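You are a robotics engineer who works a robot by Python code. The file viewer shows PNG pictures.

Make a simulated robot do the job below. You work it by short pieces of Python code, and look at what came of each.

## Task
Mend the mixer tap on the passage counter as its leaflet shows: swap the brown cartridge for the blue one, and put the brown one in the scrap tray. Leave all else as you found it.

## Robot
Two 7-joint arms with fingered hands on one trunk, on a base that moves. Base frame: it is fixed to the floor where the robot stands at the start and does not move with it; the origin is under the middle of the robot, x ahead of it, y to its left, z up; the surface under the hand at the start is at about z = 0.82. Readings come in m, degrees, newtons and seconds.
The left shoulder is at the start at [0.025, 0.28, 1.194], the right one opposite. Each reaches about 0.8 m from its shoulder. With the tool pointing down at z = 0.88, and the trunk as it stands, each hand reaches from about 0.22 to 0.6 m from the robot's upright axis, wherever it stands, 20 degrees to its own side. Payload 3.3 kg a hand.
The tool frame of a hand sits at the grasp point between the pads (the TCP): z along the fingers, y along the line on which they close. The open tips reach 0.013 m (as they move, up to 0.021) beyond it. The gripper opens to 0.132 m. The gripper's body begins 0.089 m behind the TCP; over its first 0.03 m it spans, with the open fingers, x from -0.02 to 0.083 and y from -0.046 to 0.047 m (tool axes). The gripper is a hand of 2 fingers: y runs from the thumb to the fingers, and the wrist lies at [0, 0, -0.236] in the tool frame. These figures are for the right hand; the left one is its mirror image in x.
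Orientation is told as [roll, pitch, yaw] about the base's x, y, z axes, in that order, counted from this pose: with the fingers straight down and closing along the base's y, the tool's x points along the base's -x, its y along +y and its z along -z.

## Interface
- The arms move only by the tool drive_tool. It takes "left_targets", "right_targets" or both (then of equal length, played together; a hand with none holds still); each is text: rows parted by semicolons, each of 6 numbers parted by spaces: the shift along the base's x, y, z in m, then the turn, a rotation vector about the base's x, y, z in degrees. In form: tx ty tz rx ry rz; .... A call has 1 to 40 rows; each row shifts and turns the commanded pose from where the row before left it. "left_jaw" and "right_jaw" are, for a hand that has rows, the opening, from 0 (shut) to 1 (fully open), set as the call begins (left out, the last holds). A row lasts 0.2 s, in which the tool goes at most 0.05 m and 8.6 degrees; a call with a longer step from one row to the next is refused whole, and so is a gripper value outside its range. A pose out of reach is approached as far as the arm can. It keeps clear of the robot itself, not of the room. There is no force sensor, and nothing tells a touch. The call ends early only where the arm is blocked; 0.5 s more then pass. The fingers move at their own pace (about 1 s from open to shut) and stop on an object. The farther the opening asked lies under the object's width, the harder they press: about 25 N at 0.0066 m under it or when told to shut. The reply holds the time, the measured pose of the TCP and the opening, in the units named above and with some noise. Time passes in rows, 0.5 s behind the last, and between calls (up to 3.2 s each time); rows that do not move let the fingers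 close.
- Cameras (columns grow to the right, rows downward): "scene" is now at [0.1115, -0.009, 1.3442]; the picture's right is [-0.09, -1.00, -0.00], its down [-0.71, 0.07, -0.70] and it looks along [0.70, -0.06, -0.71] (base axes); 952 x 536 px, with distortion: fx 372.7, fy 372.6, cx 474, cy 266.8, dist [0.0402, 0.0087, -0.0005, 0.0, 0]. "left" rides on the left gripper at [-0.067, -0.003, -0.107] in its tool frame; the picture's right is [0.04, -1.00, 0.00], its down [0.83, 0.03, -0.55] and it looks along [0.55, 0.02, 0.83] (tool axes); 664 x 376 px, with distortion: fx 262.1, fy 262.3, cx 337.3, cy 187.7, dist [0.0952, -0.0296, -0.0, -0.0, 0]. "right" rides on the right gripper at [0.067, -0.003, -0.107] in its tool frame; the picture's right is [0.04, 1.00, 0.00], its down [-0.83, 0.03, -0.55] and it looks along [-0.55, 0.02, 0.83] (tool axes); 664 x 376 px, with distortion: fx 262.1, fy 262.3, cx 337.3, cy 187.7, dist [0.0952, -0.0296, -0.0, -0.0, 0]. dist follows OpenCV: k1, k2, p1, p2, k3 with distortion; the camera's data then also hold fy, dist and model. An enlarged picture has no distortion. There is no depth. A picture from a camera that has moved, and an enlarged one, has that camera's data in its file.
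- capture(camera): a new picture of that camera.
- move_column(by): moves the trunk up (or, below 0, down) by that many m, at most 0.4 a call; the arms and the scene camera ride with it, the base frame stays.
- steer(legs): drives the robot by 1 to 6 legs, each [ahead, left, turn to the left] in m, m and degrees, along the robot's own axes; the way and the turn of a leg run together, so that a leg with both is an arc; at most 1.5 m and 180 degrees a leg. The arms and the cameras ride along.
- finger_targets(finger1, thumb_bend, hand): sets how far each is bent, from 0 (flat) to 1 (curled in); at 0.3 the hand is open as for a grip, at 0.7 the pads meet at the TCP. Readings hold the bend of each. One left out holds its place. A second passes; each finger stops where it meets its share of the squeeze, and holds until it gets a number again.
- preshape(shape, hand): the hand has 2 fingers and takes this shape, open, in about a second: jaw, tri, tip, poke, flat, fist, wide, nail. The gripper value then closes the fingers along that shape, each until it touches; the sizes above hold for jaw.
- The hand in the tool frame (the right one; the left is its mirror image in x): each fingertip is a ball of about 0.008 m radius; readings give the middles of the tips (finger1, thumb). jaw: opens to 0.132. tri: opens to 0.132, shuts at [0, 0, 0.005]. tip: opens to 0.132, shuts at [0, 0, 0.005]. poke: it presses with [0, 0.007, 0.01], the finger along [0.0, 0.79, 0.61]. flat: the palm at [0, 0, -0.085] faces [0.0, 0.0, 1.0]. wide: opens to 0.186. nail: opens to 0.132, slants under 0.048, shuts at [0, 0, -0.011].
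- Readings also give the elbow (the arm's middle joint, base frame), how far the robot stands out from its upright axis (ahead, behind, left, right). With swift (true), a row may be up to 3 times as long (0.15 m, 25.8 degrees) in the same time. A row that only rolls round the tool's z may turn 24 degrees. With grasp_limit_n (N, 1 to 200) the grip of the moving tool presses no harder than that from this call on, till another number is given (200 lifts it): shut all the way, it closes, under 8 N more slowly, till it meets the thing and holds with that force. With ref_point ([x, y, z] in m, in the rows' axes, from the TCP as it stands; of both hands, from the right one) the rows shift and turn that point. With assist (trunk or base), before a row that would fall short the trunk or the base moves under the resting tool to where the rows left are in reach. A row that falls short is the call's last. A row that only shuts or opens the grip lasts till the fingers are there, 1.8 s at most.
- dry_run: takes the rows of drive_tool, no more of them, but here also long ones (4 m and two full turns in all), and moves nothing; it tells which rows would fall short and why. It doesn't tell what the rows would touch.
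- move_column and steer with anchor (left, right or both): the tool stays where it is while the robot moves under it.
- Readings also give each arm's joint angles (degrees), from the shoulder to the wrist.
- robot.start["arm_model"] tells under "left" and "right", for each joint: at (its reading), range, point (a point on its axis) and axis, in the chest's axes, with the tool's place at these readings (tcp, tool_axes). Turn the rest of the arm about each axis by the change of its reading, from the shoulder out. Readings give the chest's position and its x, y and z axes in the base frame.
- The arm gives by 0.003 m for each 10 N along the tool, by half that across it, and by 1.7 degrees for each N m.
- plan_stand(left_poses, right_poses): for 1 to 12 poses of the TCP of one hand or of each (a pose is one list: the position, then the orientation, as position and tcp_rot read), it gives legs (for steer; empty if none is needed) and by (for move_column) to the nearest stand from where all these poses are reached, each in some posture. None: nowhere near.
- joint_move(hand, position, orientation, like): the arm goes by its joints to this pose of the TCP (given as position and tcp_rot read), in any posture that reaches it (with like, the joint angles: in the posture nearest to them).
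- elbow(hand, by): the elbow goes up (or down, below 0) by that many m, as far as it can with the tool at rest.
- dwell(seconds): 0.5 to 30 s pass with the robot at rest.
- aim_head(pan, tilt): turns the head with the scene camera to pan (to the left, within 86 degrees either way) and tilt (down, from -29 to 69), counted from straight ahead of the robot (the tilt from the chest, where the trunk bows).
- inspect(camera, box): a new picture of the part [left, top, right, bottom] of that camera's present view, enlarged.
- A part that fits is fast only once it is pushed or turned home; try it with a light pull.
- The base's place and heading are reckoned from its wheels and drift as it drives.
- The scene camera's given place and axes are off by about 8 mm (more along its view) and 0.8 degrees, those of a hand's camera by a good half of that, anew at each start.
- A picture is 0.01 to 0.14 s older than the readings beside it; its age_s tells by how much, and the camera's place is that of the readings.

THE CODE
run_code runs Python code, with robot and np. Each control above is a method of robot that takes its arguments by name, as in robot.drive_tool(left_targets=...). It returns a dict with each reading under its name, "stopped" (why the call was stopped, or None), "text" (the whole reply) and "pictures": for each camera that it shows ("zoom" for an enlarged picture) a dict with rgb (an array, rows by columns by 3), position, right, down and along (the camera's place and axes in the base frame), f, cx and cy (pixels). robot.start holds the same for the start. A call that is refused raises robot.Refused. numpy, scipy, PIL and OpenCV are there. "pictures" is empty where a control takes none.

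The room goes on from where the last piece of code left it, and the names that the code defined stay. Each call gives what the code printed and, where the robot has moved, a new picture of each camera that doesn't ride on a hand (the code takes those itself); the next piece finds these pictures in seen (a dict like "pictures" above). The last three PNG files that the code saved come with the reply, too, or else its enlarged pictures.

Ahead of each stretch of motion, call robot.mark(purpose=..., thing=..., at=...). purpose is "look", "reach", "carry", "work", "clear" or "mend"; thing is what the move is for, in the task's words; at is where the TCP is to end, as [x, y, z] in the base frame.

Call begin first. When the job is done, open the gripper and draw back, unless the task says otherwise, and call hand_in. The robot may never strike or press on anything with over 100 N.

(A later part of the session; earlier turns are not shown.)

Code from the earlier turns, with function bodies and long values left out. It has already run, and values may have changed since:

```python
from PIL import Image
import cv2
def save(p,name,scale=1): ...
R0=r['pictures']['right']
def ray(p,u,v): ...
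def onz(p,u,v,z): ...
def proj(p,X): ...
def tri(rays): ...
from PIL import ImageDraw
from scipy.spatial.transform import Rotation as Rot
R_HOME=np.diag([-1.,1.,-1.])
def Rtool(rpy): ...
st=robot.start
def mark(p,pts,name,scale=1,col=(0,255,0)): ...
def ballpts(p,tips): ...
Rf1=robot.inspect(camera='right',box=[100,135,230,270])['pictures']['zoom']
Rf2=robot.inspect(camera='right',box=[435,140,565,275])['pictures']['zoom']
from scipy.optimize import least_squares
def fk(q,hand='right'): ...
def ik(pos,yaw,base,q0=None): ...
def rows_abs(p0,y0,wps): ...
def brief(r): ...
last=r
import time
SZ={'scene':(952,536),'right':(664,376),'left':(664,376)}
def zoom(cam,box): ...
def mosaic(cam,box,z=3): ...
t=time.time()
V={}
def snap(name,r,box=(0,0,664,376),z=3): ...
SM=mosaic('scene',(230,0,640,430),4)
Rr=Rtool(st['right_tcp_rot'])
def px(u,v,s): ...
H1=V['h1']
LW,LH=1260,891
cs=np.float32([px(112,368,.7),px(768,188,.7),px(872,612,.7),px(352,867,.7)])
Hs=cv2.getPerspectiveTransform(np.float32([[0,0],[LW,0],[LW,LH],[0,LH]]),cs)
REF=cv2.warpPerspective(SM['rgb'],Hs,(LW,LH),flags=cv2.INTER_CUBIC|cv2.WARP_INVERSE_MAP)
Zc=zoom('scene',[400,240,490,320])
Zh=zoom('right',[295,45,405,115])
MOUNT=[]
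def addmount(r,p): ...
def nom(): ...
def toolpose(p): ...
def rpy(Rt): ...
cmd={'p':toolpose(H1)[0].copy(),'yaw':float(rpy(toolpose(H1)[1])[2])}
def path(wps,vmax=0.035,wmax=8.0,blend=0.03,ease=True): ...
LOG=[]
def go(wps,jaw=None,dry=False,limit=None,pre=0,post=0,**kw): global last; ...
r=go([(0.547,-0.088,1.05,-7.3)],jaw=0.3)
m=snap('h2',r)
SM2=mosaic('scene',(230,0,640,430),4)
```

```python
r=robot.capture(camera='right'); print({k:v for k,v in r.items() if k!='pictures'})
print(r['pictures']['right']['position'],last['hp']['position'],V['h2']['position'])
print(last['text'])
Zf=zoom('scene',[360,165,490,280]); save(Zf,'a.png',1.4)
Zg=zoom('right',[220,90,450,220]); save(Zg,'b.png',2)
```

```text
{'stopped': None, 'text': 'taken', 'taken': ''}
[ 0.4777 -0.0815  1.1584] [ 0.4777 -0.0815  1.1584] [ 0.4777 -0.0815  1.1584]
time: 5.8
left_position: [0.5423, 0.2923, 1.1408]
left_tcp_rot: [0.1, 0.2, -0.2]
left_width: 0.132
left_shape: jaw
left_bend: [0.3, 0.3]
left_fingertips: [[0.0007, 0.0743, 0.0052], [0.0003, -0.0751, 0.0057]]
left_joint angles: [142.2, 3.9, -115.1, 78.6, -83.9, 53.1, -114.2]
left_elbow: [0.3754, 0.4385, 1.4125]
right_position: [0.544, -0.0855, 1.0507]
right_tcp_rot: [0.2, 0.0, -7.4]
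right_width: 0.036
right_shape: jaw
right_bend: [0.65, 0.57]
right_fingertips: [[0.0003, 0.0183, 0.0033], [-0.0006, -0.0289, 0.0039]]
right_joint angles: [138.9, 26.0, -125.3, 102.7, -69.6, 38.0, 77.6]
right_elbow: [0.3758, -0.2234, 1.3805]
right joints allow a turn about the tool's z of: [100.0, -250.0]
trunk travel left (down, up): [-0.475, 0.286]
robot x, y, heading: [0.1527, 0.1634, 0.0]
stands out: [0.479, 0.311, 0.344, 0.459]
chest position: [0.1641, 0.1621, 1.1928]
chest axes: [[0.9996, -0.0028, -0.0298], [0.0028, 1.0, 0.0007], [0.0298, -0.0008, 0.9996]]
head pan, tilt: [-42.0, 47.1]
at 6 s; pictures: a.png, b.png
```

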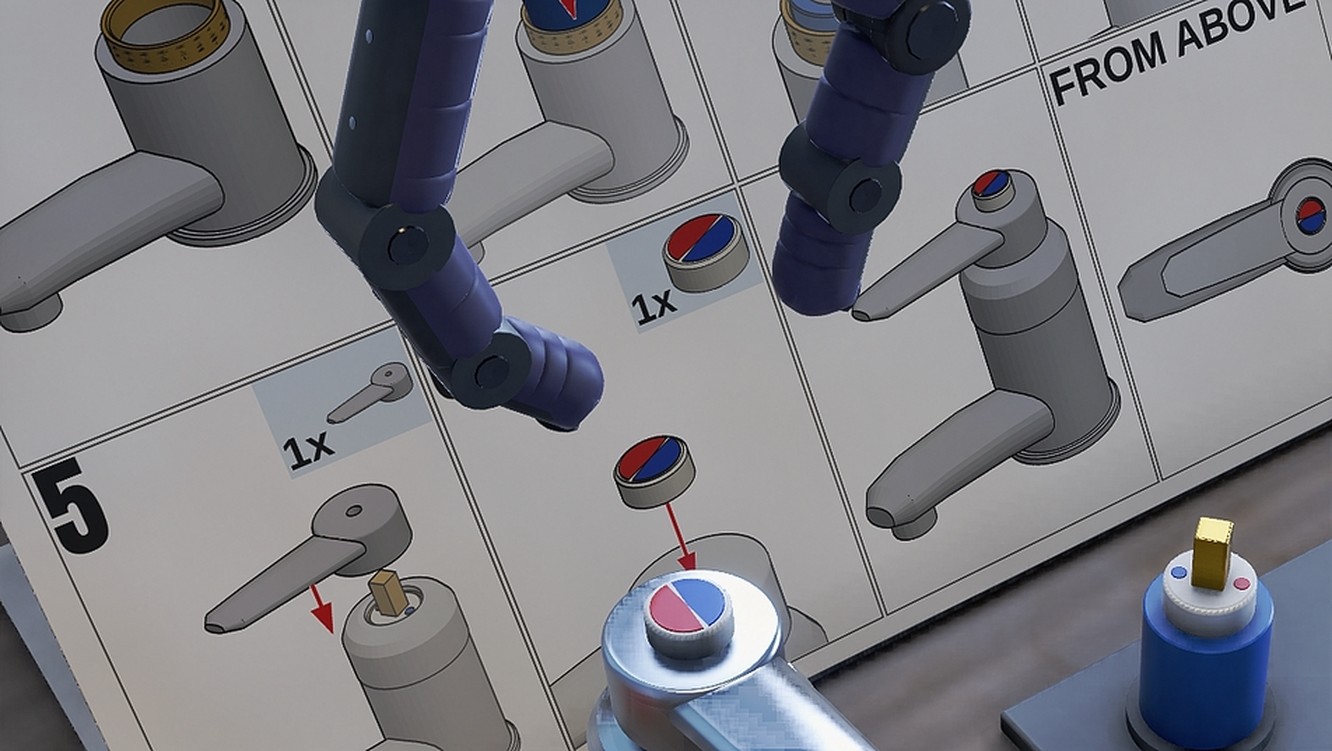

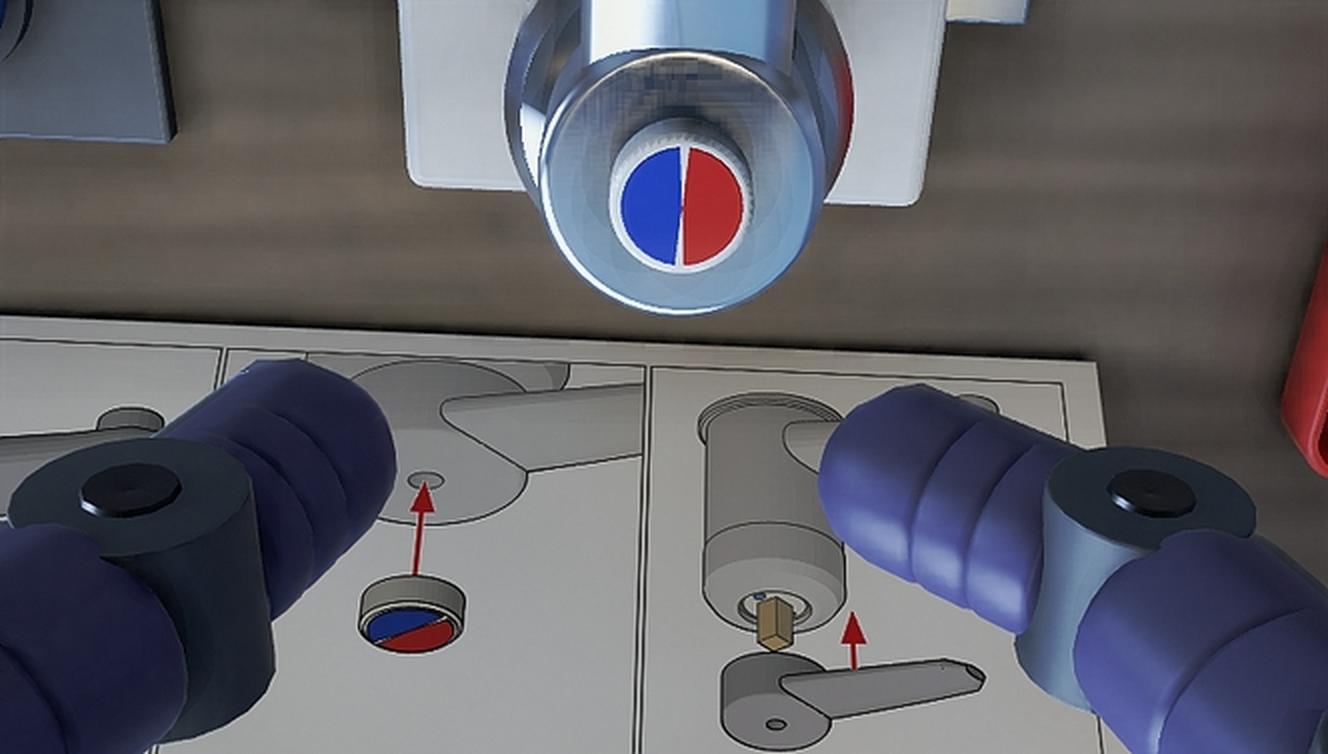

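```python
from scipy.sparse import lil_matrix
CAL={'right':np.zeros(6),'scene':np.zeros(6)}
def Rcam(p): return Rot.from_matrix(np.array([p['right'],p['down'],p['along']]).T).as_matrix()
def cal(p,cam=None,c=None):
    cam=cam or p.get('cam') or ('scene' if p['position'][2]>1.28 else 'right')
    c=CAL[cam] if c is None else c
    Rc=Rcam(p); R2=Rc@Rot.from_rotvec(c[3:]).as_matrix()
    q=dict(p); q['position']=p['position']+Rc@c[:3]; q['right'],q['down'],q['along']=R2.T
    return q
LEAF=np.array([[0.7947,-0.0156,1.081],[0,0,0],[0.592,-0.4049,0.8291],[0.6453,0.0022,0.8311]]); LEAF[1]=LEAF[0]+LEAF[2]-LEAF[3]
UV=np.float32([[0,0],[LW,0],[LW,LH],[0,LH]])
def rect(p,H=None):
    if H is None: H=cv2.getPerspectiveTransform(UV,np.float32([proj(cal(p),X) for X in LEAF]))
    return cv2.warpPerspective(p['rgb'],H,(LW,LH),flags=cv2.INTER_CUBIC|cv2.WARP_INVERSE_MAP),H
def hp_(im,s=1.5):
    g=cv2.cvtColor(im,cv2.COLOR_RGB2GRAY).astype(np.float32); return cv2.GaussianBlur(g,(0,0),s)-cv2.GaussianBlur(g,(0,0),8)
# reference: first scene mosaic, its finger-hidden parts masked
mask=np.full((LH,LW),255,np.uint8)
cv2.fillPoly(mask,[np.int32([[330,0],[530,0],[400,240],[350,330],[240,330],[260,150]]),np.int32([[860,0],[1050,0],[1050,270],[890,270]]),np.int32([[320,891],[350,730],[560,730],[580,891]])],0)
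mask[:25]=0;mask[-22:]=0;mask[:,:22]=0;mask[:,-22:]=0
G=hp_(REF); KP=np.round(cv2.goodFeaturesToTrack(G,260,0.02,24,mask=mask,blockSize=9)[:,0]).astype(int)
def match(p,rad=45,thr=0.75):
    H=None
    for it in range(3):
        im,H=rect(p,H); g=hp_(im); w=20; ob={}
        gp=cv2.copyMakeBorder(g,80,80,80,80,cv2.BORDER_CONSTANT,value=0)
        for i,(x,y) in enumerate(KP):
            T=G[y-w:y+w+1,x-w:x+w+1]; S=gp[y+80-w-rad:y+80+w+rad+1,x+80-w-rad:x+80+w+rad+1]
            C=cv2.matchTemplate(S,T,cv2.TM_CCOEFF_NORMED); _,mx,_,(a,b)=cv2.minMaxLoc(C)
            if mx<(thr if it==0 else 0.85) or not(0<a<2*rad and 0<b<2*rad): continue
            g1=np.array([C[b,a+1]-C[b,a-1],C[b+1,a]-C[b-1,a]])/2
            xy=(C[b+1,a+1]+C[b-1,a-1]-C[b+1,a-1]-C[b-1,a+1])/4
            Hh=np.array([[C[b,a+1]+C[b,a-1]-2*mx,xy],[xy,C[b+1,a]+C[b-1,a]-2*mx]])
            if np.linalg.eigvalsh(Hh).max()>-0.01: continue
            d=-np.linalg.solve(Hh,g1); q=H@np.array([x+a-rad+d[0],y+b-rad+d[1],1]); ob[i]=q[:2]/q[2]
        if len(ob)<10: return {}
        ids=list(ob); H2,inl=cv2.findHomography(KP[ids].astype(np.float32),np.float32([ob[i] for i in ids]),cv2.RANSAC,2.5 if it==0 else 1.5)
        ob={i:ob[i] for i,k in zip(ids,inl[:,0]) if k}; H=H2; rad=6
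    e=[np.linalg.norm(cv2.perspectiveTransform(np.float32([[KP[i]]]),H)[0,0]-ob[i]) for i in ob]
    print('matches',len(ob),'rms px',np.sqrt(np.mean(np.square(e))).round(2))
    return ob
V['s1']=SM; V['s2']=SM2
for k in V: V[k]['ob']=match(V[k])
EXTRA={}  # name -> {view:(u,v)}
def bundle(names=None,sp=(0.0002,0.0004)):
    global LEAF,LP
    names=names or list(V); nv=len(names); ex=list(EXTRA)
    X0=[tri([ray(cal(V[n]),*uv) for n,uv in EXTRA[e].items() if n in names])[0] for e in ex]
    x0=np.r_[CAL['right'],CAL['scene'],LEAF[3],LEAF[2]-LEAF[3],LEAF[0]-LEAF[3],0,0,np.zeros(6*nv),np.ravel(X0)]
    OB=[(np.array(list(V[n]['ob']),int),np.array(list(V[n]['ob'].values())).reshape(-1,2)) for n in names]
    def pts(x,uv):
        a=uv[:,0]/LW; b=1-uv[:,1]/LH; w=1+x[21]*a+x[22]*b
        return x[12:15]+(a/w)[:,None]*x[15:18]+(b/w)[:,None]*x[18:21]
    def f(x,det=False):
        res=[x[0:3]/0.003,x[3:6]/0.006,x[6:9]/0.006,x[9:12]/0.01]; D={}
        for j,n in enumerate(names):
            v=V[n]; d=x[23+6*j:29+6*j]; c=x[0:6] if v['cam']=='right' else x[6:12]
            q=cal(v,c=c+d); res+= [d[:3]/sp[0],d[3:]/sp[1]]
            Rq=np.array([q['right'],q['down'],q['along']]).T
            X=pts(x,KP[OB[j][0]].astype(float)); uv=OB[j][1]; sg=np.full(len(X),0.7)
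            for k,e in enumerate(ex):
                if n in EXTRA[e]: X=np.r_[X,x[None,23+6*nv+3*k:26+6*nv+3*k]]; uv=np.r_[uv,[EXTRA[e][n]]]; sg=np.r_[sg,0.6]
            Y=(X-q['position'])@Rq; e_=np.c_[q['cx']+q['f']*Y[:,0]/Y[:,2],q['cy']+q['f']*Y[:,1]/Y[:,2]]-uv
            res.append((e_/sg[:,None]).ravel()); D[n]=(np.sqrt((e_**2).sum(1).mean()).round(2),np.round(d[:3]*1000,2),np.round(np.degrees(d[3:]),3))
        return D if det else np.concatenate(res)
    s=least_squares(f,x0,x_scale=0.001,loss='soft_l1',f_scale=2.0); x=s.x
    sd=np.sqrt(np.diag(np.linalg.inv(s.jac.T@s.jac)))
    CAL['right']=x[:6].copy(); CAL['scene']=x[6:12].copy(); LEAF=pts(x,UV.astype(float))
    for j,n in enumerate(names): V[n]['d']=x[23+6*j:29+6*j]
    for n,v in f(x,True).items(): print(n,*v)
    for nm,o in (('right',0),('scene',6)): print(nm,'mm',np.round(x[o:o+3]*1000,2),'+-',np.round(sd[o:o+3]*1000,2),'deg',np.round(np.degrees(x[o+3:o+6]),3),'+-',np.round(np.degrees(sd[o+3:o+6]),3))
    print('leaf',LEAF,np.linalg.norm(LEAF[2]-LEAF[3]),np.linalg.norm(LEAF[0]-LEAF[3]))
    LP={e:x[23+6*nv+3*k:26+6*nv+3*k] for k,e in enumerate(ex)}
    for k,e in enumerate(ex): print(e,LP[e],np.round(sd[23+6*nv+3*k:26+6*nv+3*k]*1000,1))
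bundle()
```

```text
matches 147 rms px 0.07
matches 101 rms px 0.08
matches 169 rms px 0.02
matches 131 rms px 0.08
h1 0.08 [0.07 0.03 0.  ] [-0.009  0.001  0.012]
h2 0.1 [-0.08 -0.01 -0.  ] [ 0.009 -0.001 -0.011]
s1 0.02 [-0.03  0.01 -0.02] [ 0.002 -0.006 -0.005]
s2 0.08 [ 0.03 -0.    0.02] [-0.001  0.005  0.006]
right mm [-1.2   3.08  0.56] +- [2.28 2.74 2.59] deg [0.034 0.074 0.039] +- [0.185 0.228 0.267]
scene mm [-0.71  5.65  0.6 ] +- [2.91 2.95 2.73] deg [ 0.372 -0.313  0.576] +- [0.19  0.258 0.247]
leaf [[ 0.8034 -0.0152  1.0799]
 [ 0.745  -0.4278  1.0803]
 [ 0.5965 -0.407   0.8233]
 [ 0.6545  0.0033  0.8228]] 0.4143625446729633 0.2977109272209186
at 6 s; pictures: none, as the robot has not moved
```

```python
bundle(sp=(0.00004,0.00006))
Ya=zoom('right',[205,140,315,225]); save(Ya,'a.png',1.8)
Yb=zoom('right',[355,145,465,230]); save(Yb,'b.png',1.8)
Yc=zoom('scene',[368,178,472,238]); save(Yc,'c.png',1.4)
```

```text
h1 0.1 [ 0. -0. -0.] [-0.     0.     0.001]
h2 0.13 [-0.  0.  0.] [ 0.    -0.    -0.001]
s1 0.05 [-0.05 -0.   -0.01] [ 0.001 -0.004 -0.001]
s2 0.1 [0.05 0.   0.01] [-0.001  0.004  0.001]
right mm [-0.17  3.63  0.67] +- [1.83 2.63 2.56] deg [-0.11   0.118  0.015] +- [0.135 0.21  0.258]
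scene mm [-1.45  5.9   1.05] +- [2.81 2.7  2.4 ] deg [ 0.458 -0.416  0.618] +- [0.156 0.243 0.233]
leaf [[ 0.8036 -0.014   1.0812]
 [ 0.7456 -0.4261  1.0812]
 [ 0.5981 -0.4053  0.8243]
 [ 0.6556  0.0044  0.8241]] 0.4136907368801288 0.2971684878026965
at 6 s; pictures: a.png, b.png, c.png
```

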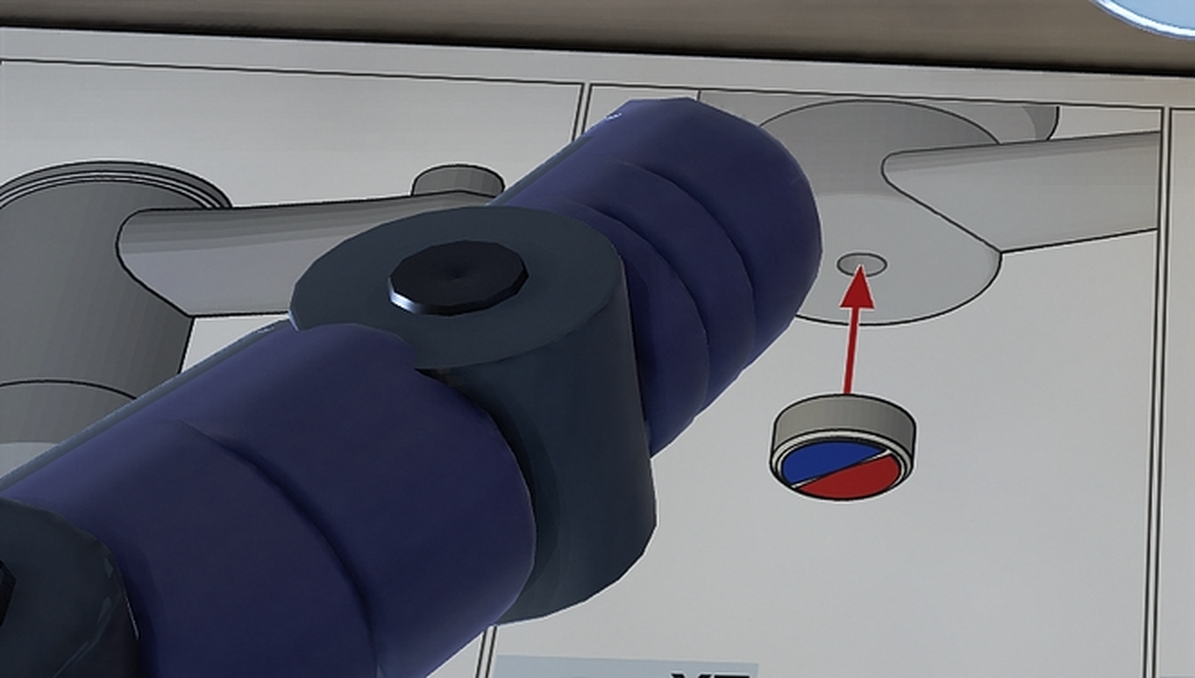

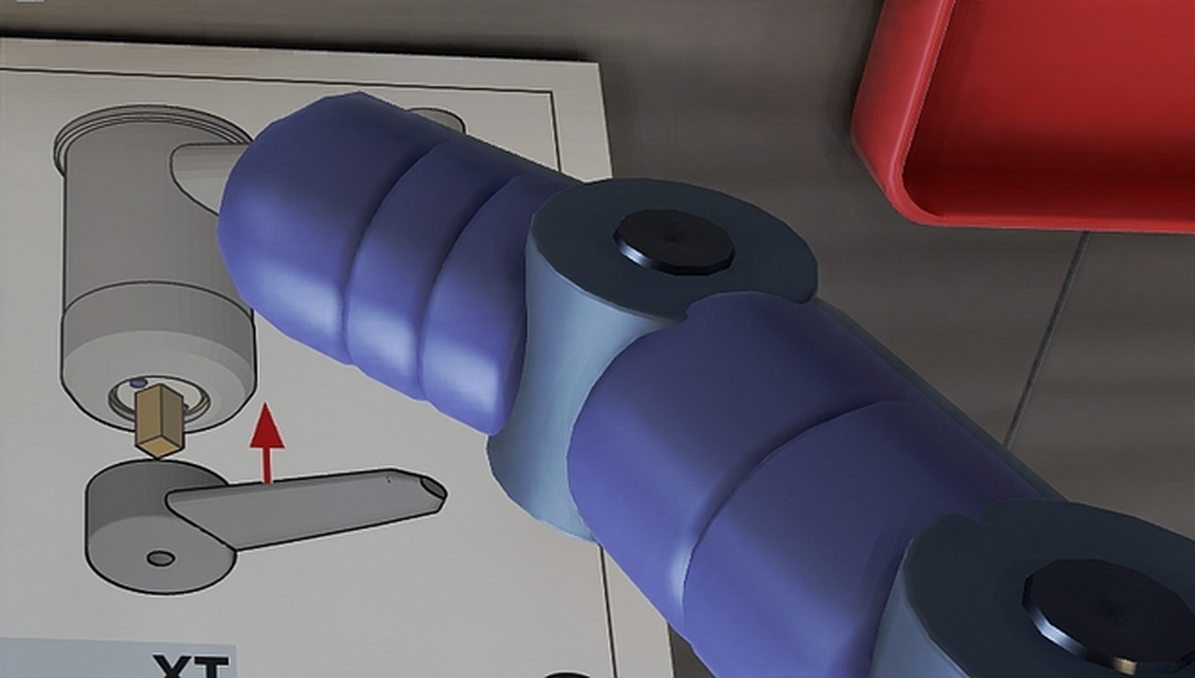

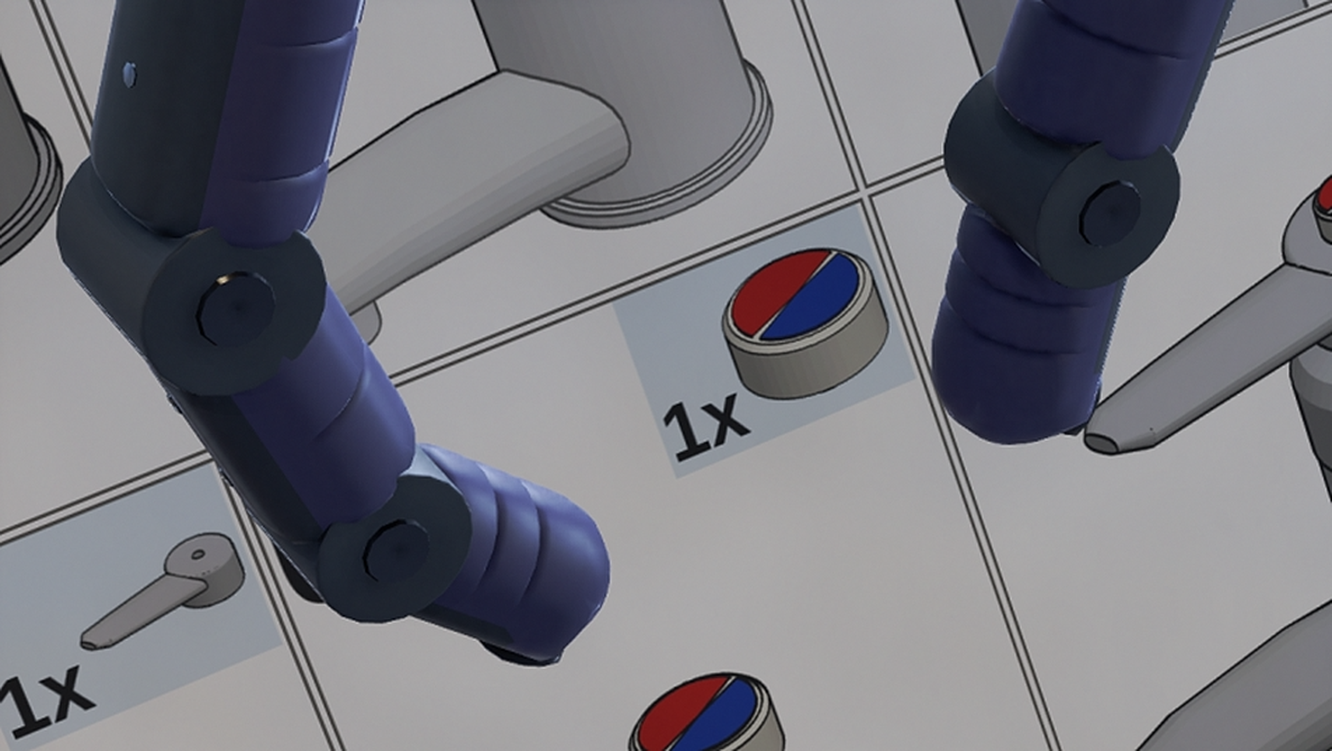

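```python
tp,Rt=toolpose(Ya)
def T(X,tp=None,Rt=None,p=None):
    if p is not None: tp,Rt=toolpose(p)
    return Rt.T@(np.array(X)-tp)
def rr(p,u,v,s=1): return ray(cal(p),*px(u,v,s))
hubT,e=tri([rr(Ya,459,272,1.8),rr(Yc,1112,213,1.4)]); print('thumb hub',T(hubT,tp,Rt),e)
hubF,e=tri([rr(Yb,675,237,1.8),rr(Yc,398,551,1.4)]); print('finger hub',T(hubF,tp,Rt),e)
def rim(hub,obs,R=None):
    h=T(hub,tp,Rt)
    def f(x):
        out=[]
        for p,s,pts in obs:
            for uv in pts:
                o,d=rr(p,*uv,s); o=T(o,tp,Rt); d=Rt.T@d; X=o+d*(x[0]-o[0])/d[0]
                out.append(np.hypot(X[1]-h[1],X[2]-h[2])-(R or x[1]))
        return np.array(out)*1000
    s=least_squares(f,[h[0]-(0.02 if R else 0.001),0.009],x_scale=0.001); return s.x,np.round(s.fun,2)
a,e=rim(hubT,[(Ya,1.8,[(291,310),(300,280),(340,240),(420,213),(500,206),(560,215),(610,243),(622,270),(600,310),(540,345),(450,368)])]);print('T near',a,e)
b,e=rim(hubT,[(Ya,1.8,[(655,525),(643,555),(620,578),(590,598),(545,615),(500,624)]),(Yc,1.4,[(946,150),(953,115),(975,88)])],a[1]);print('T far',b,e,'mid',(a[0]+b[0])/2)
a,e=rim(hubF,[(Yb,1.8,[(526,245),(537,210),(580,184),(630,178),(700,184),(770,213),(812,250),(816,280),(560,288),(610,307),(665,320)])]);print('F near',a,e)
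b,e=rim(hubF,[(Yb,1.8,[(487,450),(495,480),(520,508),(560,530),(595,542)])],a[1]);print('F far',b,e,'mid',(a[0]+b[0])/2)
capX,e=tri([rr(Zg,682,206,2),rr(Zf,688,606,1.4),rr(Zh,546,335,1.6),rr(Zc,476,159,1.3)]); print('cap top',capX,e,T(capX,tp,Rt))
for uv in [(611,206),(753,206)]: print(onz(cal(Zg),*px(*uv,2),capX[2]-0.001))
def circ(p,c,r,n=60): return [proj(cal(p),np.array(c)+r*np.array([np.cos(t),np.sin(t),0])) for t in np.linspace(0,2*np.pi,n)]
def overlay(p,circles,name,s=1.3,pts=()):
    im=Image.fromarray(p['rgb']).resize((int(p['rgb'].shape[1]*s),int(p['rgb'].shape[0]*s)),Image.LANCZOS); d=ImageDraw.Draw(im)
    for c,r_ in circles:
        for q in circ(p,c,r_):
            u,v=(q+0.5)*s-0.5; d.ellipse([u-0.8,v-0.8,u+0.8,v+0.8],fill=(0,255,0))
    for X in pts:
        u,v=(proj(cal(p),X)+0.5)*s-0.5; d.line([u-5,v,u+5,v],fill=(255,255,0)); d.line([u,v-5,u,v+5],fill=(255,255,0))
    im.save(name)
dz=lambda z: capX+[0,0,z]
Zk=zoom('scene',[395,240,475,320])
cs_=[(dz(-0.001),0.009),(dz(-0.008),0.009),(dz(-0.009),0.018),(dz(-0.03),0.018),(dz(-0.04),0.025),(dz(-0.058),0.025)]
overlay(Zk,cs_,'a.png',1.5)
Zl=zoom('right',[290,80,390,150]); overlay(Zl,cs_,'b.png',1.8)
```

```text
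thumb hub [ 0.0054 -0.0399 -0.0138] [0.0003, 0.0003]
finger hub [ 0.0034  0.0368 -0.0067] [0.0004, 0.0004]
T near [0.0046 0.0083] [-0.16 -0.24  0.11 -0.    0.01  0.01  0.07  0.16  0.06 -0.08  0.05]
T far [-0.0119  0.009 ] [ 0.25  0.32  0.26  0.27  0.15  0.08 -0.37 -0.23 -0.68] mid -0.0036191987026044613
F near [0.003  0.0083] [ 0.37 -0.03  0.06  0.08  0.34 -0.09 -0.34 -0.65  0.64 -0.01 -0.38]
F far [-0.0125  0.009 ] [-0.07  0.09  0.16 -0.03 -0.14] mid -0.004758447125819203
cap top [ 0.5523 -0.0866  0.9692] [0.0001, 0.0, 0.0001, 0.0001] [-0.008   0.0008  0.0819]
[ 0.5518 -0.0957  0.9682]
[ 0.5535 -0.0773  0.9682]
at 6 s; pictures: a.png, b.png
```

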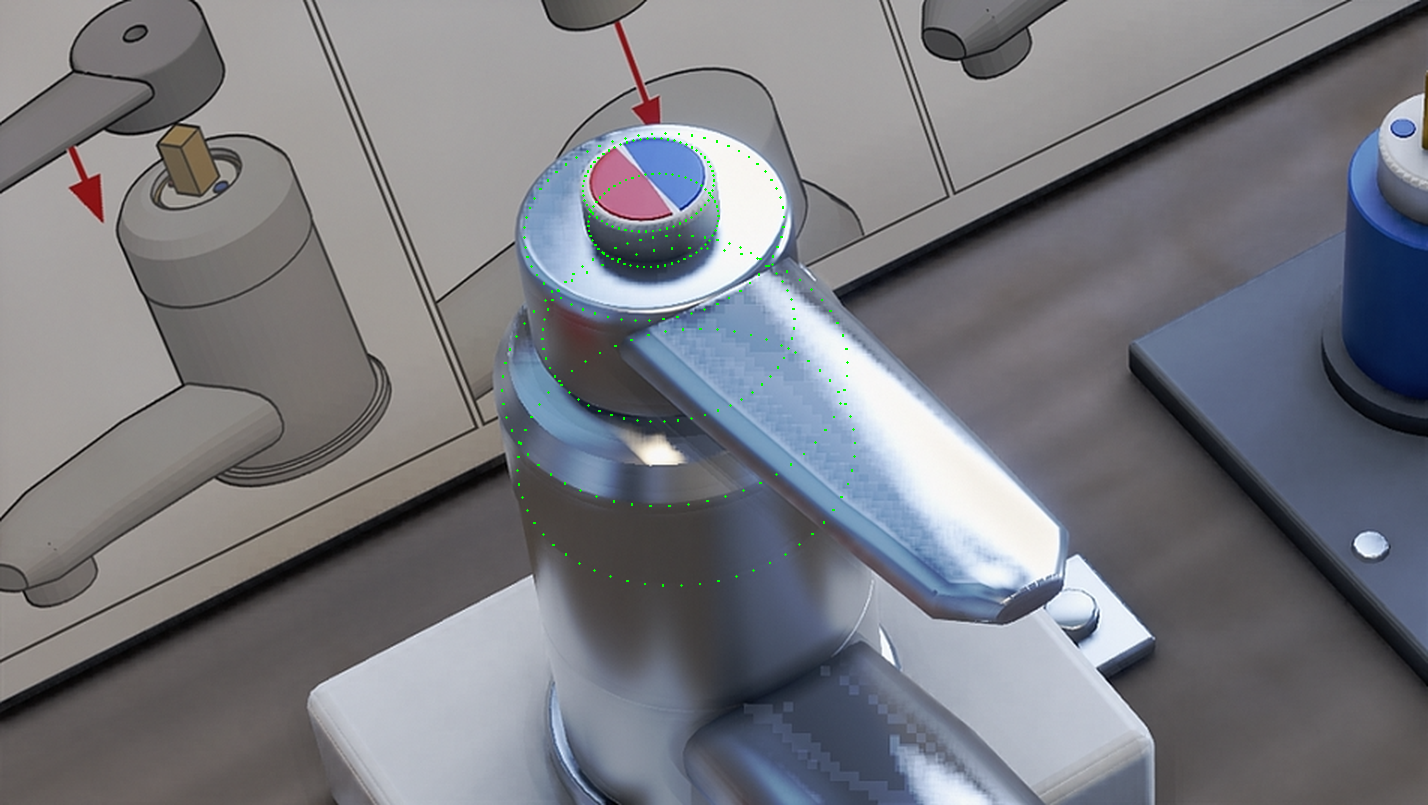

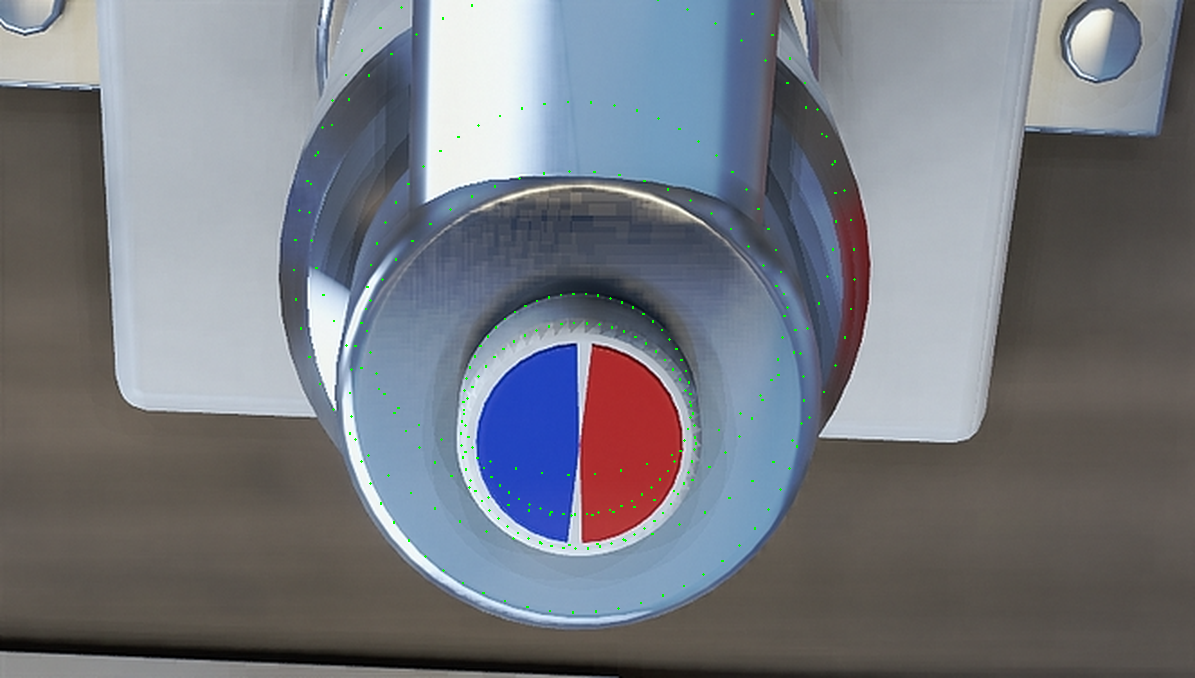

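```python
def crop(p,box,s=1):
    x0,y0,x1,y1=[int(b) for b in box]; q=dict(p); im=p['rgb'][y0:y1,x0:x1]
    q['rgb']=cv2.resize(im,None,fx=s,fy=s,interpolation=cv2.INTER_CUBIC); q['f']=p['f']*s; q['cx']=(p['cx']-x0+0.5)*s-0.5; q['cy']=(p['cy']-y0+0.5)*s-0.5
    return q
Ca=crop(SM,(470,420,650,720),3); save(Ca,'a.png')
Cb=crop(SM,(850,270,1030,530),3); save(Cb,'b.png')
```

```text
at 6 s; pictures: a.png, b.png
```

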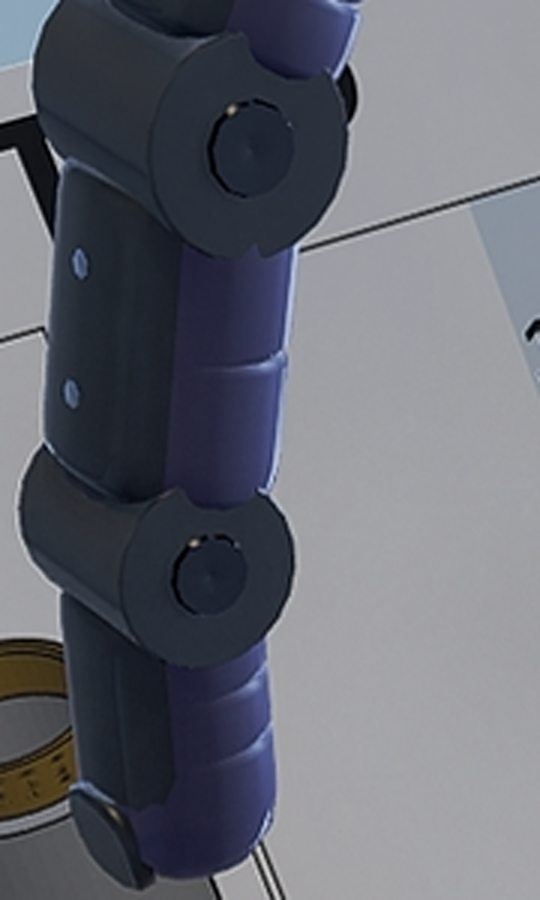

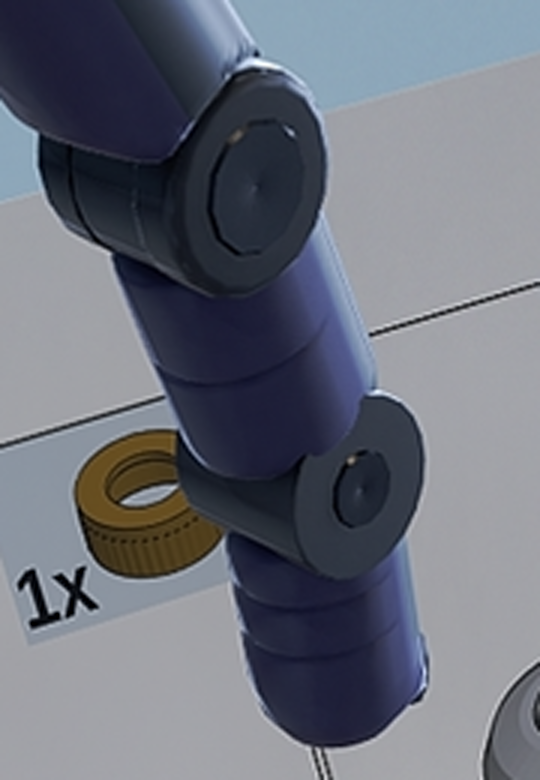

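```python
def tov(name,p,u,v,s=1):
    u,v=px(u,v,s); m=V[name]; return (m['cx']+m['f']*(u-p['cx'])/p['f'], m['cy']+m['f']*(v-p['cy'])/p['f'])
EXTRA.update({
 'T2':{'h2':tov('h2',Ya,459,272,1.8),'s2':tov('s2',Yc,1112,213,1.4)},
 'F2':{'h2':tov('h2',Yb,675,237,1.8),'s2':tov('s2',Yc,398,551,1.4)},
 'T1':{'h1':tov('h1',Rf1,639,213,2),'s1':tov('s1',Cb,361,490)},
 'F1':{'h1':tov('h1',Rf2,660,243,2),'s1':tov('s1',Ca,211,577)},
 'TP1':{'h1':tov('h1',Rf1,568,485,2),'s1':tov('s1',Cb,257,188)},
 'FP1':{'h1':tov('h1',Rf2,742,520,2),'s1':tov('s1',Ca,253,150)},
 'cap':{'h1':tov('h1',Zh,546,335,1.6),'s1':tov('s1',Zc,476,159,1.3),'h2':tov('h2',Zl,580,444,1.8),'s2':tov('s2',Zk,647,178,1.5)}})
TIPS={'F1':(0.0003,0.0742,0.0052),'T1':(-0.0003,-0.0743,0.0051),'F2':(0.0003,0.0183,0.0033),'T2':(-0.0006,-0.0289,0.0039)}
def fingercons(Xs):
    h={k:T(Xs[k],p=V['h'+k[-1]]) for k in TIPS}; L={k:np.linalg.norm((h[k]-TIPS[k])[1:]) for k in h}
    return np.array([(np.mean([h[k][0]-TIPS[k][0] for k in h])-0.0088)/0.0004,(L['F1']-L['F2'])/0.0003,(L['T1']-L['T2'])/0.0003,(L['T1']-L['F1'])/0.001,(h['F1'][1]+h['T1'][1])/0.001]),h,L
def bundle(names=None,sp=(0.00005,0.0001),usef=True,quiet=False):
    global LEAF,LP
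    names=names or [n for n in V if 'ob' in V[n]]; nv=len(names); ex=[e for e in EXTRA if sum(n in names for n in EXTRA[e])>1]
    X0=[tri([ray(cal(V[n]),*uv) for n,uv in EXTRA[e].items() if n in names])[0] for e in ex]
    x0=np.r_[CAL['right'],CAL['scene'],LEAF[3],LEAF[2]-LEAF[3],LEAF[0]-LEAF[3],0,0,np.zeros(6*nv),np.ravel(X0)]
    OB=[(np.array(list(V[n]['ob']),int),np.array(list(V[n]['ob'].values())).reshape(-1,2)) for n in names]
    def pts(x,uv):
        a=uv[:,0]/LW; b=1-uv[:,1]/LH; w=1+x[21]*a+x[22]*b
        return x[12:15]+(a/w)[:,None]*x[15:18]+(b/w)[:,None]*x[18:21]
    def f(x,det=False):
        res=[x[0:3]/0.003,x[3:6]/0.006,x[6:9]/0.006,x[9:12]/0.01]; D={}
        Xs={e:x[23+6*nv+3*k:26+6*nv+3*k] for k,e in enumerate(ex)}
        if usef: res.append(fingercons(Xs)[0])
        for j,n in enumerate(names):
            v=V[n]; d=x[23+6*j:29+6*j]; c=x[0:6] if v['cam']=='right' else x[6:12]
            q=cal(v,c=c+d); res+= [d[:3]/sp[0],d[3:]/sp[1]]
            Rq=np.array([q['right'],q['down'],q['along']]).T
            X=pts(x,KP[OB[j][0]].astype(float)); uv=OB[j][1]; sg=np.full(len(X),0.5)
            for e in ex:
                if n in EXTRA[e]: X=np.r_[X,[Xs[e]]]; uv=np.r_[uv,[EXTRA[e][n]]]; sg=np.r_[sg,0.5]
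            Y=(X-q['position'])@Rq; e_=np.c_[q['cx']+q['f']*Y[:,0]/Y[:,2],q['cy']+q['f']*Y[:,1]/Y[:,2]]-uv
            res.append((e_/sg[:,None]).ravel()); k0=len(OB[j][0])
            D[n]=(np.sqrt((e_[:k0]**2).sum(1).mean()).round(2) if k0 else None,np.round(d[:3]*1000,2),np.round(np.degrees(d[3:]),3),np.round(np.linalg.norm(e_[k0:],axis=1),1))
        return D if det else np.concatenate(res)
    s=least_squares(f,x0,x_scale=0.001,loss='soft_l1',f_scale=2.0); x=s.x
    sd=np.sqrt(np.diag(np.linalg.inv(s.jac.T@s.jac)))
    CAL['right']=x[:6].copy(); CAL['scene']=x[6:12].copy(); LEAF=pts(x,UV.astype(float))
    if not quiet:
        for n,v in f(x,True).items(): print(n,*v)
    for nm,o in (('right',0),('scene',6)): print(nm,'mm',np.round(x[o:o+3]*1000,2),'+-',np.round(sd[o:o+3]*1000,2),'deg',np.round(np.degrees(x[o+3:o+6]),3),'+-',np.round(np.degrees(sd[o+3:o+6]),3))
    print('leaf',LEAF.ravel(),np.linalg.norm(LEAF[2]-LEAF[3]),np.linalg.norm(LEAF[0]-LEAF[3]))
    LP={e:x[23+6*nv+3*k:26+6*nv+3*k] for k,e in enumerate(ex)}
    for k,e in enumerate(ex):
        if e not in TIPS and e[1:2]!='P': print(e,LP[e],np.round(sd[23+6*nv+3*k:26+6*nv+3*k]*1000,1))
    print(*fingercons(LP))
bundle()
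print(T(LP['TP1'],p=V['h1']),T(LP['FP1'],p=V['h1']))
```

```text
h1 0.1 [ 0.03  0.01 -0.01] [-0.004  0.     0.002] [0.2 0.2 0.  0.1 0.3]
h2 0.13 [-0.03 -0.01  0.  ] [ 0.004 -0.    -0.002] [0.4 0.6 0.3]
s1 0.03 [-0.04 -0.01 -0.02] [ 0.    -0.005 -0.003] [0.8 0.4 0.  0.2 0.4]
s2 0.09 [0.04 0.01 0.02] [-0.     0.005  0.003] [2.  2.4 0.3]
right mm [  1.82   5.48 -10.09] +- [0.6  1.12 1.61] deg [-0.226  0.13   0.405] +- [0.075 0.188 0.228]
scene mm [-1.18  2.46 -9.59] +- [2.05 1.22 1.58] deg [ 0.413 -0.385  1.021] +- [0.068 0.236 0.186]
leaf [ 0.8    -0.0132  1.0921  0.7396 -0.4249  1.0905  0.5927 -0.4022  0.8335  0.6526  0.007   0.8348] 0.41358330793572834 0.29721543555663493
cap [ 0.5485 -0.0839  0.9794] [0.5 0.5 2. ]
[-0.6942 -0.746  -1.1522 -0.0001 -0.4697] {'F1': array([ 0.0079,  0.0697, -0.0227]), 'T1': array([ 0.0087, -0.0702, -0.0229]), 'F2': array([ 0.0078,  0.0384, -0.0169]), 'T2': array([ 0.0095, -0.0381, -0.0232])} {'F1': np.float64(0.028282021235298247), 'T1': np.float64(0.028281960683395172), 'F2': np.float64(0.028505815701665955), 'T2': np.float64(0.028627625588805914)}
[ 0.0092 -0.0579 -0.0537] [ 0.0087  0.0582 -0.0545]
at 6 s; pictures: none, as the robot has not moved
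```

```python
def sphere(obs,c0,r0=None):
    rays=[rr(p,*uv,s) for p,s,pts in obs for uv in pts]
    f=lambda x: np.array([np.linalg.norm(np.cross(x[:3]-o,d))-(r0 or x[3]) for o,d in rays])*1000
    s=least_squares(f,np.r_[c0,0.008],x_scale=0.001); return s.x,np.round(s.fun,2)
for r0 in (None,0.008):
  for k,obs in {'T2':[(Ya,1.8,[(690,97),(745,120),(790,160),(815,205),(822,245),(815,285),(795,318)]),(Yc,1.4,[(933,365),(940,400),(965,430),(1010,443),(1060,433)])],
              'F2':[(Yb,1.8,[(360,92),(320,99),(270,125),(235,165),(220,215),(224,260),(245,300)]),(Yc,1.4,[(575,505),(600,535),(609,575),(600,610),(575,640)])],
              'T1':[(Rf1,2,[(680,92),(730,80),(780,88),(825,108),(850,140),(860,180)]),(Cb,1,[(255,690),(275,728),(310,746),(350,745),(390,730),(410,705)])],
              'F1':[(Rf2,2,[(458,200),(463,165),(485,135),(525,110),(580,106),(620,120)]),(Ca,1,[(276,800),(270,832),(250,862),(215,877),(170,878)])]}.items():
    v=V['h'+k[-1]]; tp,Rt=toolpose(v); x,e=sphere(obs,tp+Rt@np.array(TIPS[k]),r0); print(k,T(x[:3],p=v),'r',round(x[3],4),'reading',TIPS[k],'diff mm',np.round((T(x[:3],p=v)-TIPS[k])*1000,1),e)
tp,Rt=toolpose(V['h1']); o,d=rr(Ca,143,889); o=T(o,tp,Rt); d=Rt.T@d; print('nail end',o+d*(0-o[0])/d[0])
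# counter height from the tray's shadow line / seam points
print(tri([rr(SM,80,713,0.7),rr(H1,877,508,0.7)]))
```

```text
T2 [ 0.0006 -0.0316 -0.0038] r 0.0089 reading (-0.0006, -0.0289, 0.0039) diff mm [ 1.2 -2.7 -7.7] [-0.04 -0.24 -0.14  0.12  0.3   0.32  0.12 -0.67 -0.11  0.18 -0.03  0.17]
F2 [-0.002   0.0236 -0.0005] r 0.0086 reading (0.0003, 0.0183, 0.0033) diff mm [-2.3  5.3 -3.8] [ 0.38  0.26  0.25  0.32  0.25  0.14 -0.12 -0.06 -0.11 -0.25 -0.45 -0.61]
T1 [-0.0049 -0.1447 -0.2636] r 0.2675 reading (-0.0003, -0.0743, 0.0051) diff mm [  -4.6  -70.4 -268.7] [-0.29 -0.53 -0.41 -0.07  0.43  0.92 -1.55  1.1   1.98  1.34 -0.35 -2.57]
F1 [0.0345 0.0269 0.0779] r 0.0865 reading (0.0003, 0.0742, 0.0052) diff mm [ 34.2 -47.3  72.7] [-4.13  0.72  3.3   3.89  0.52 -4.35  0.17 -1.31 -1.67 -0.1   2.96]
T2 [ 0.0009 -0.0307 -0.0032] r 0.008 reading (-0.0006, -0.0289, 0.0039) diff mm [ 1.5 -1.8 -7.1] [ 0.3  -0.25 -0.33 -0.04  0.27  0.51  0.57 -0.44 -0.2  -0.04 -0.09  0.62]
F2 [-0.0015  0.0229 -0.0005] r 0.008 reading (0.0003, 0.0183, 0.0033) diff mm [-1.8  4.6 -3.8] [ 0.65  0.36  0.17  0.2   0.2   0.23  0.18  0.07 -0.2  -0.42 -0.52 -0.42]
T1 [ 0.1286 -0.1045 -0.053 ] r 0.008 reading (-0.0003, -0.0743, 0.0051) diff mm [128.9 -30.2 -58.1] [105.22 104.16 102.71 101.1   99.79  98.75 107.53 106.44 103.94 100.75  97.36  95.41]
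F1 [0.0437 0.0187 0.0735] r 0.008 reading (0.0003, 0.0742, 0.0052) diff mm [ 43.4 -55.5  68.3] [67.7  72.32 74.75 75.29 72.03 67.35 84.69 83.52 83.51 85.35 88.58]
nail end [0.     0.079  0.0064]
(array([0.8631, 0.0803, 0.8682]), [0.0054, 0.0054])
at 6 s; pictures: none, as the robot has not moved
```

```python
def fingercons(Xs):
    h={k:T(Xs[k],p=V['h'+k[-1]]) for k in TIPS}
    return np.array([(np.mean([h[k][0]-TIPS[k][0] for k in h])-0.0088)/0.0005,((h['F1'][2]+h['T1'][2])/2+0.0168)/0.001,(h['F1'][1]+h['T1'][1])/0.001]),h
bundle()
def asview(name,p):
    q=dict(p); 
    for k in ('position','right','down','along'): q[k]=V[name][k]
    return q
for k,obs in {'T1':[(asview('h1',Rf1),2,[(680,92),(730,80),(780,88),(825,108),(850,140),(860,180)]),(Cb,1,[(255,690),(275,728),(310,746),(350,745),(390,730),(410,705)])],
              'F1':[(asview('h1',Rf2),2,[(458,200),(463,165),(485,135),(525,110),(580,106),(620,120)]),(Ca,1,[(276,800),(270,832),(250,862),(215,877),(170,878)])]}.items():
    v=V['h1']; tp,Rt=toolpose(v); x,e=sphere(obs,tp+Rt@np.array(TIPS[k]),0.008); print(k,T(x[:3],p=v),e)
Ba=zoom('scene',[470,230,610,325]); save(Ba,'a.png',1.4)
Bb=zoom('right',[25,0,265,135]); save(Bb,'b.png',2)
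```

```text
h1 0.1 [0.03 0.01 0.  ] [-0.004 -0.     0.001] [0.2 0.2 0.  0.1 0.3]
h2 0.14 [-0.03 -0.01 -0.  ] [ 0.003  0.    -0.001] [0.4 0.7 0.4]
s1 0.03 [-0.04 -0.01 -0.02] [ 0.001 -0.005 -0.003] [0.5 0.3 0.1 0.2 0.4]
s2 0.09 [0.04 0.01 0.02] [-0.001  0.005  0.003] [2.  2.5 0.3]
right mm [ 1.94  2.13 -4.73] +- [0.64 0.72 0.91] deg [-0.253  0.152  0.394] +- [0.076 0.191 0.23 ]
scene mm [-1.23  6.69 -4.71] +- [2.1  0.97 1.  ] deg [ 0.424 -0.419  1.023] +- [0.071 0.237 0.189]
leaf [ 0.8    -0.013   1.086   0.7399 -0.4244  1.0843  0.5931 -0.4018  0.8274  0.6528  0.0072  0.8288] 0.4133480419310521 0.2970473214431989
cap [ 0.5488 -0.0837  0.9733] [0.6 0.5 1.1]
[-0.7779  0.4107 -0.3547] {'F1': array([ 0.0077,  0.0698, -0.0165]), 'T1': array([ 0.0082, -0.0702, -0.0163]), 'F2': array([ 0.0077,  0.0385, -0.0109]), 'T2': array([ 0.0097, -0.0377, -0.0176])}
T1 [-0.     -0.0737  0.0051] [ 0.7   0.05 -0.43 -0.09  0.01  0.28  0.32  0.41 -0.03 -0.41  0.12  0.29]
F1 [-0.0001  0.0736  0.0047] [ 0.04 -0.01 -0.23 -0.19 -0.14  0.1  -0.07  0.18  0.38  0.05 -0.16]
at 6 s; pictures: a.png, b.png
```

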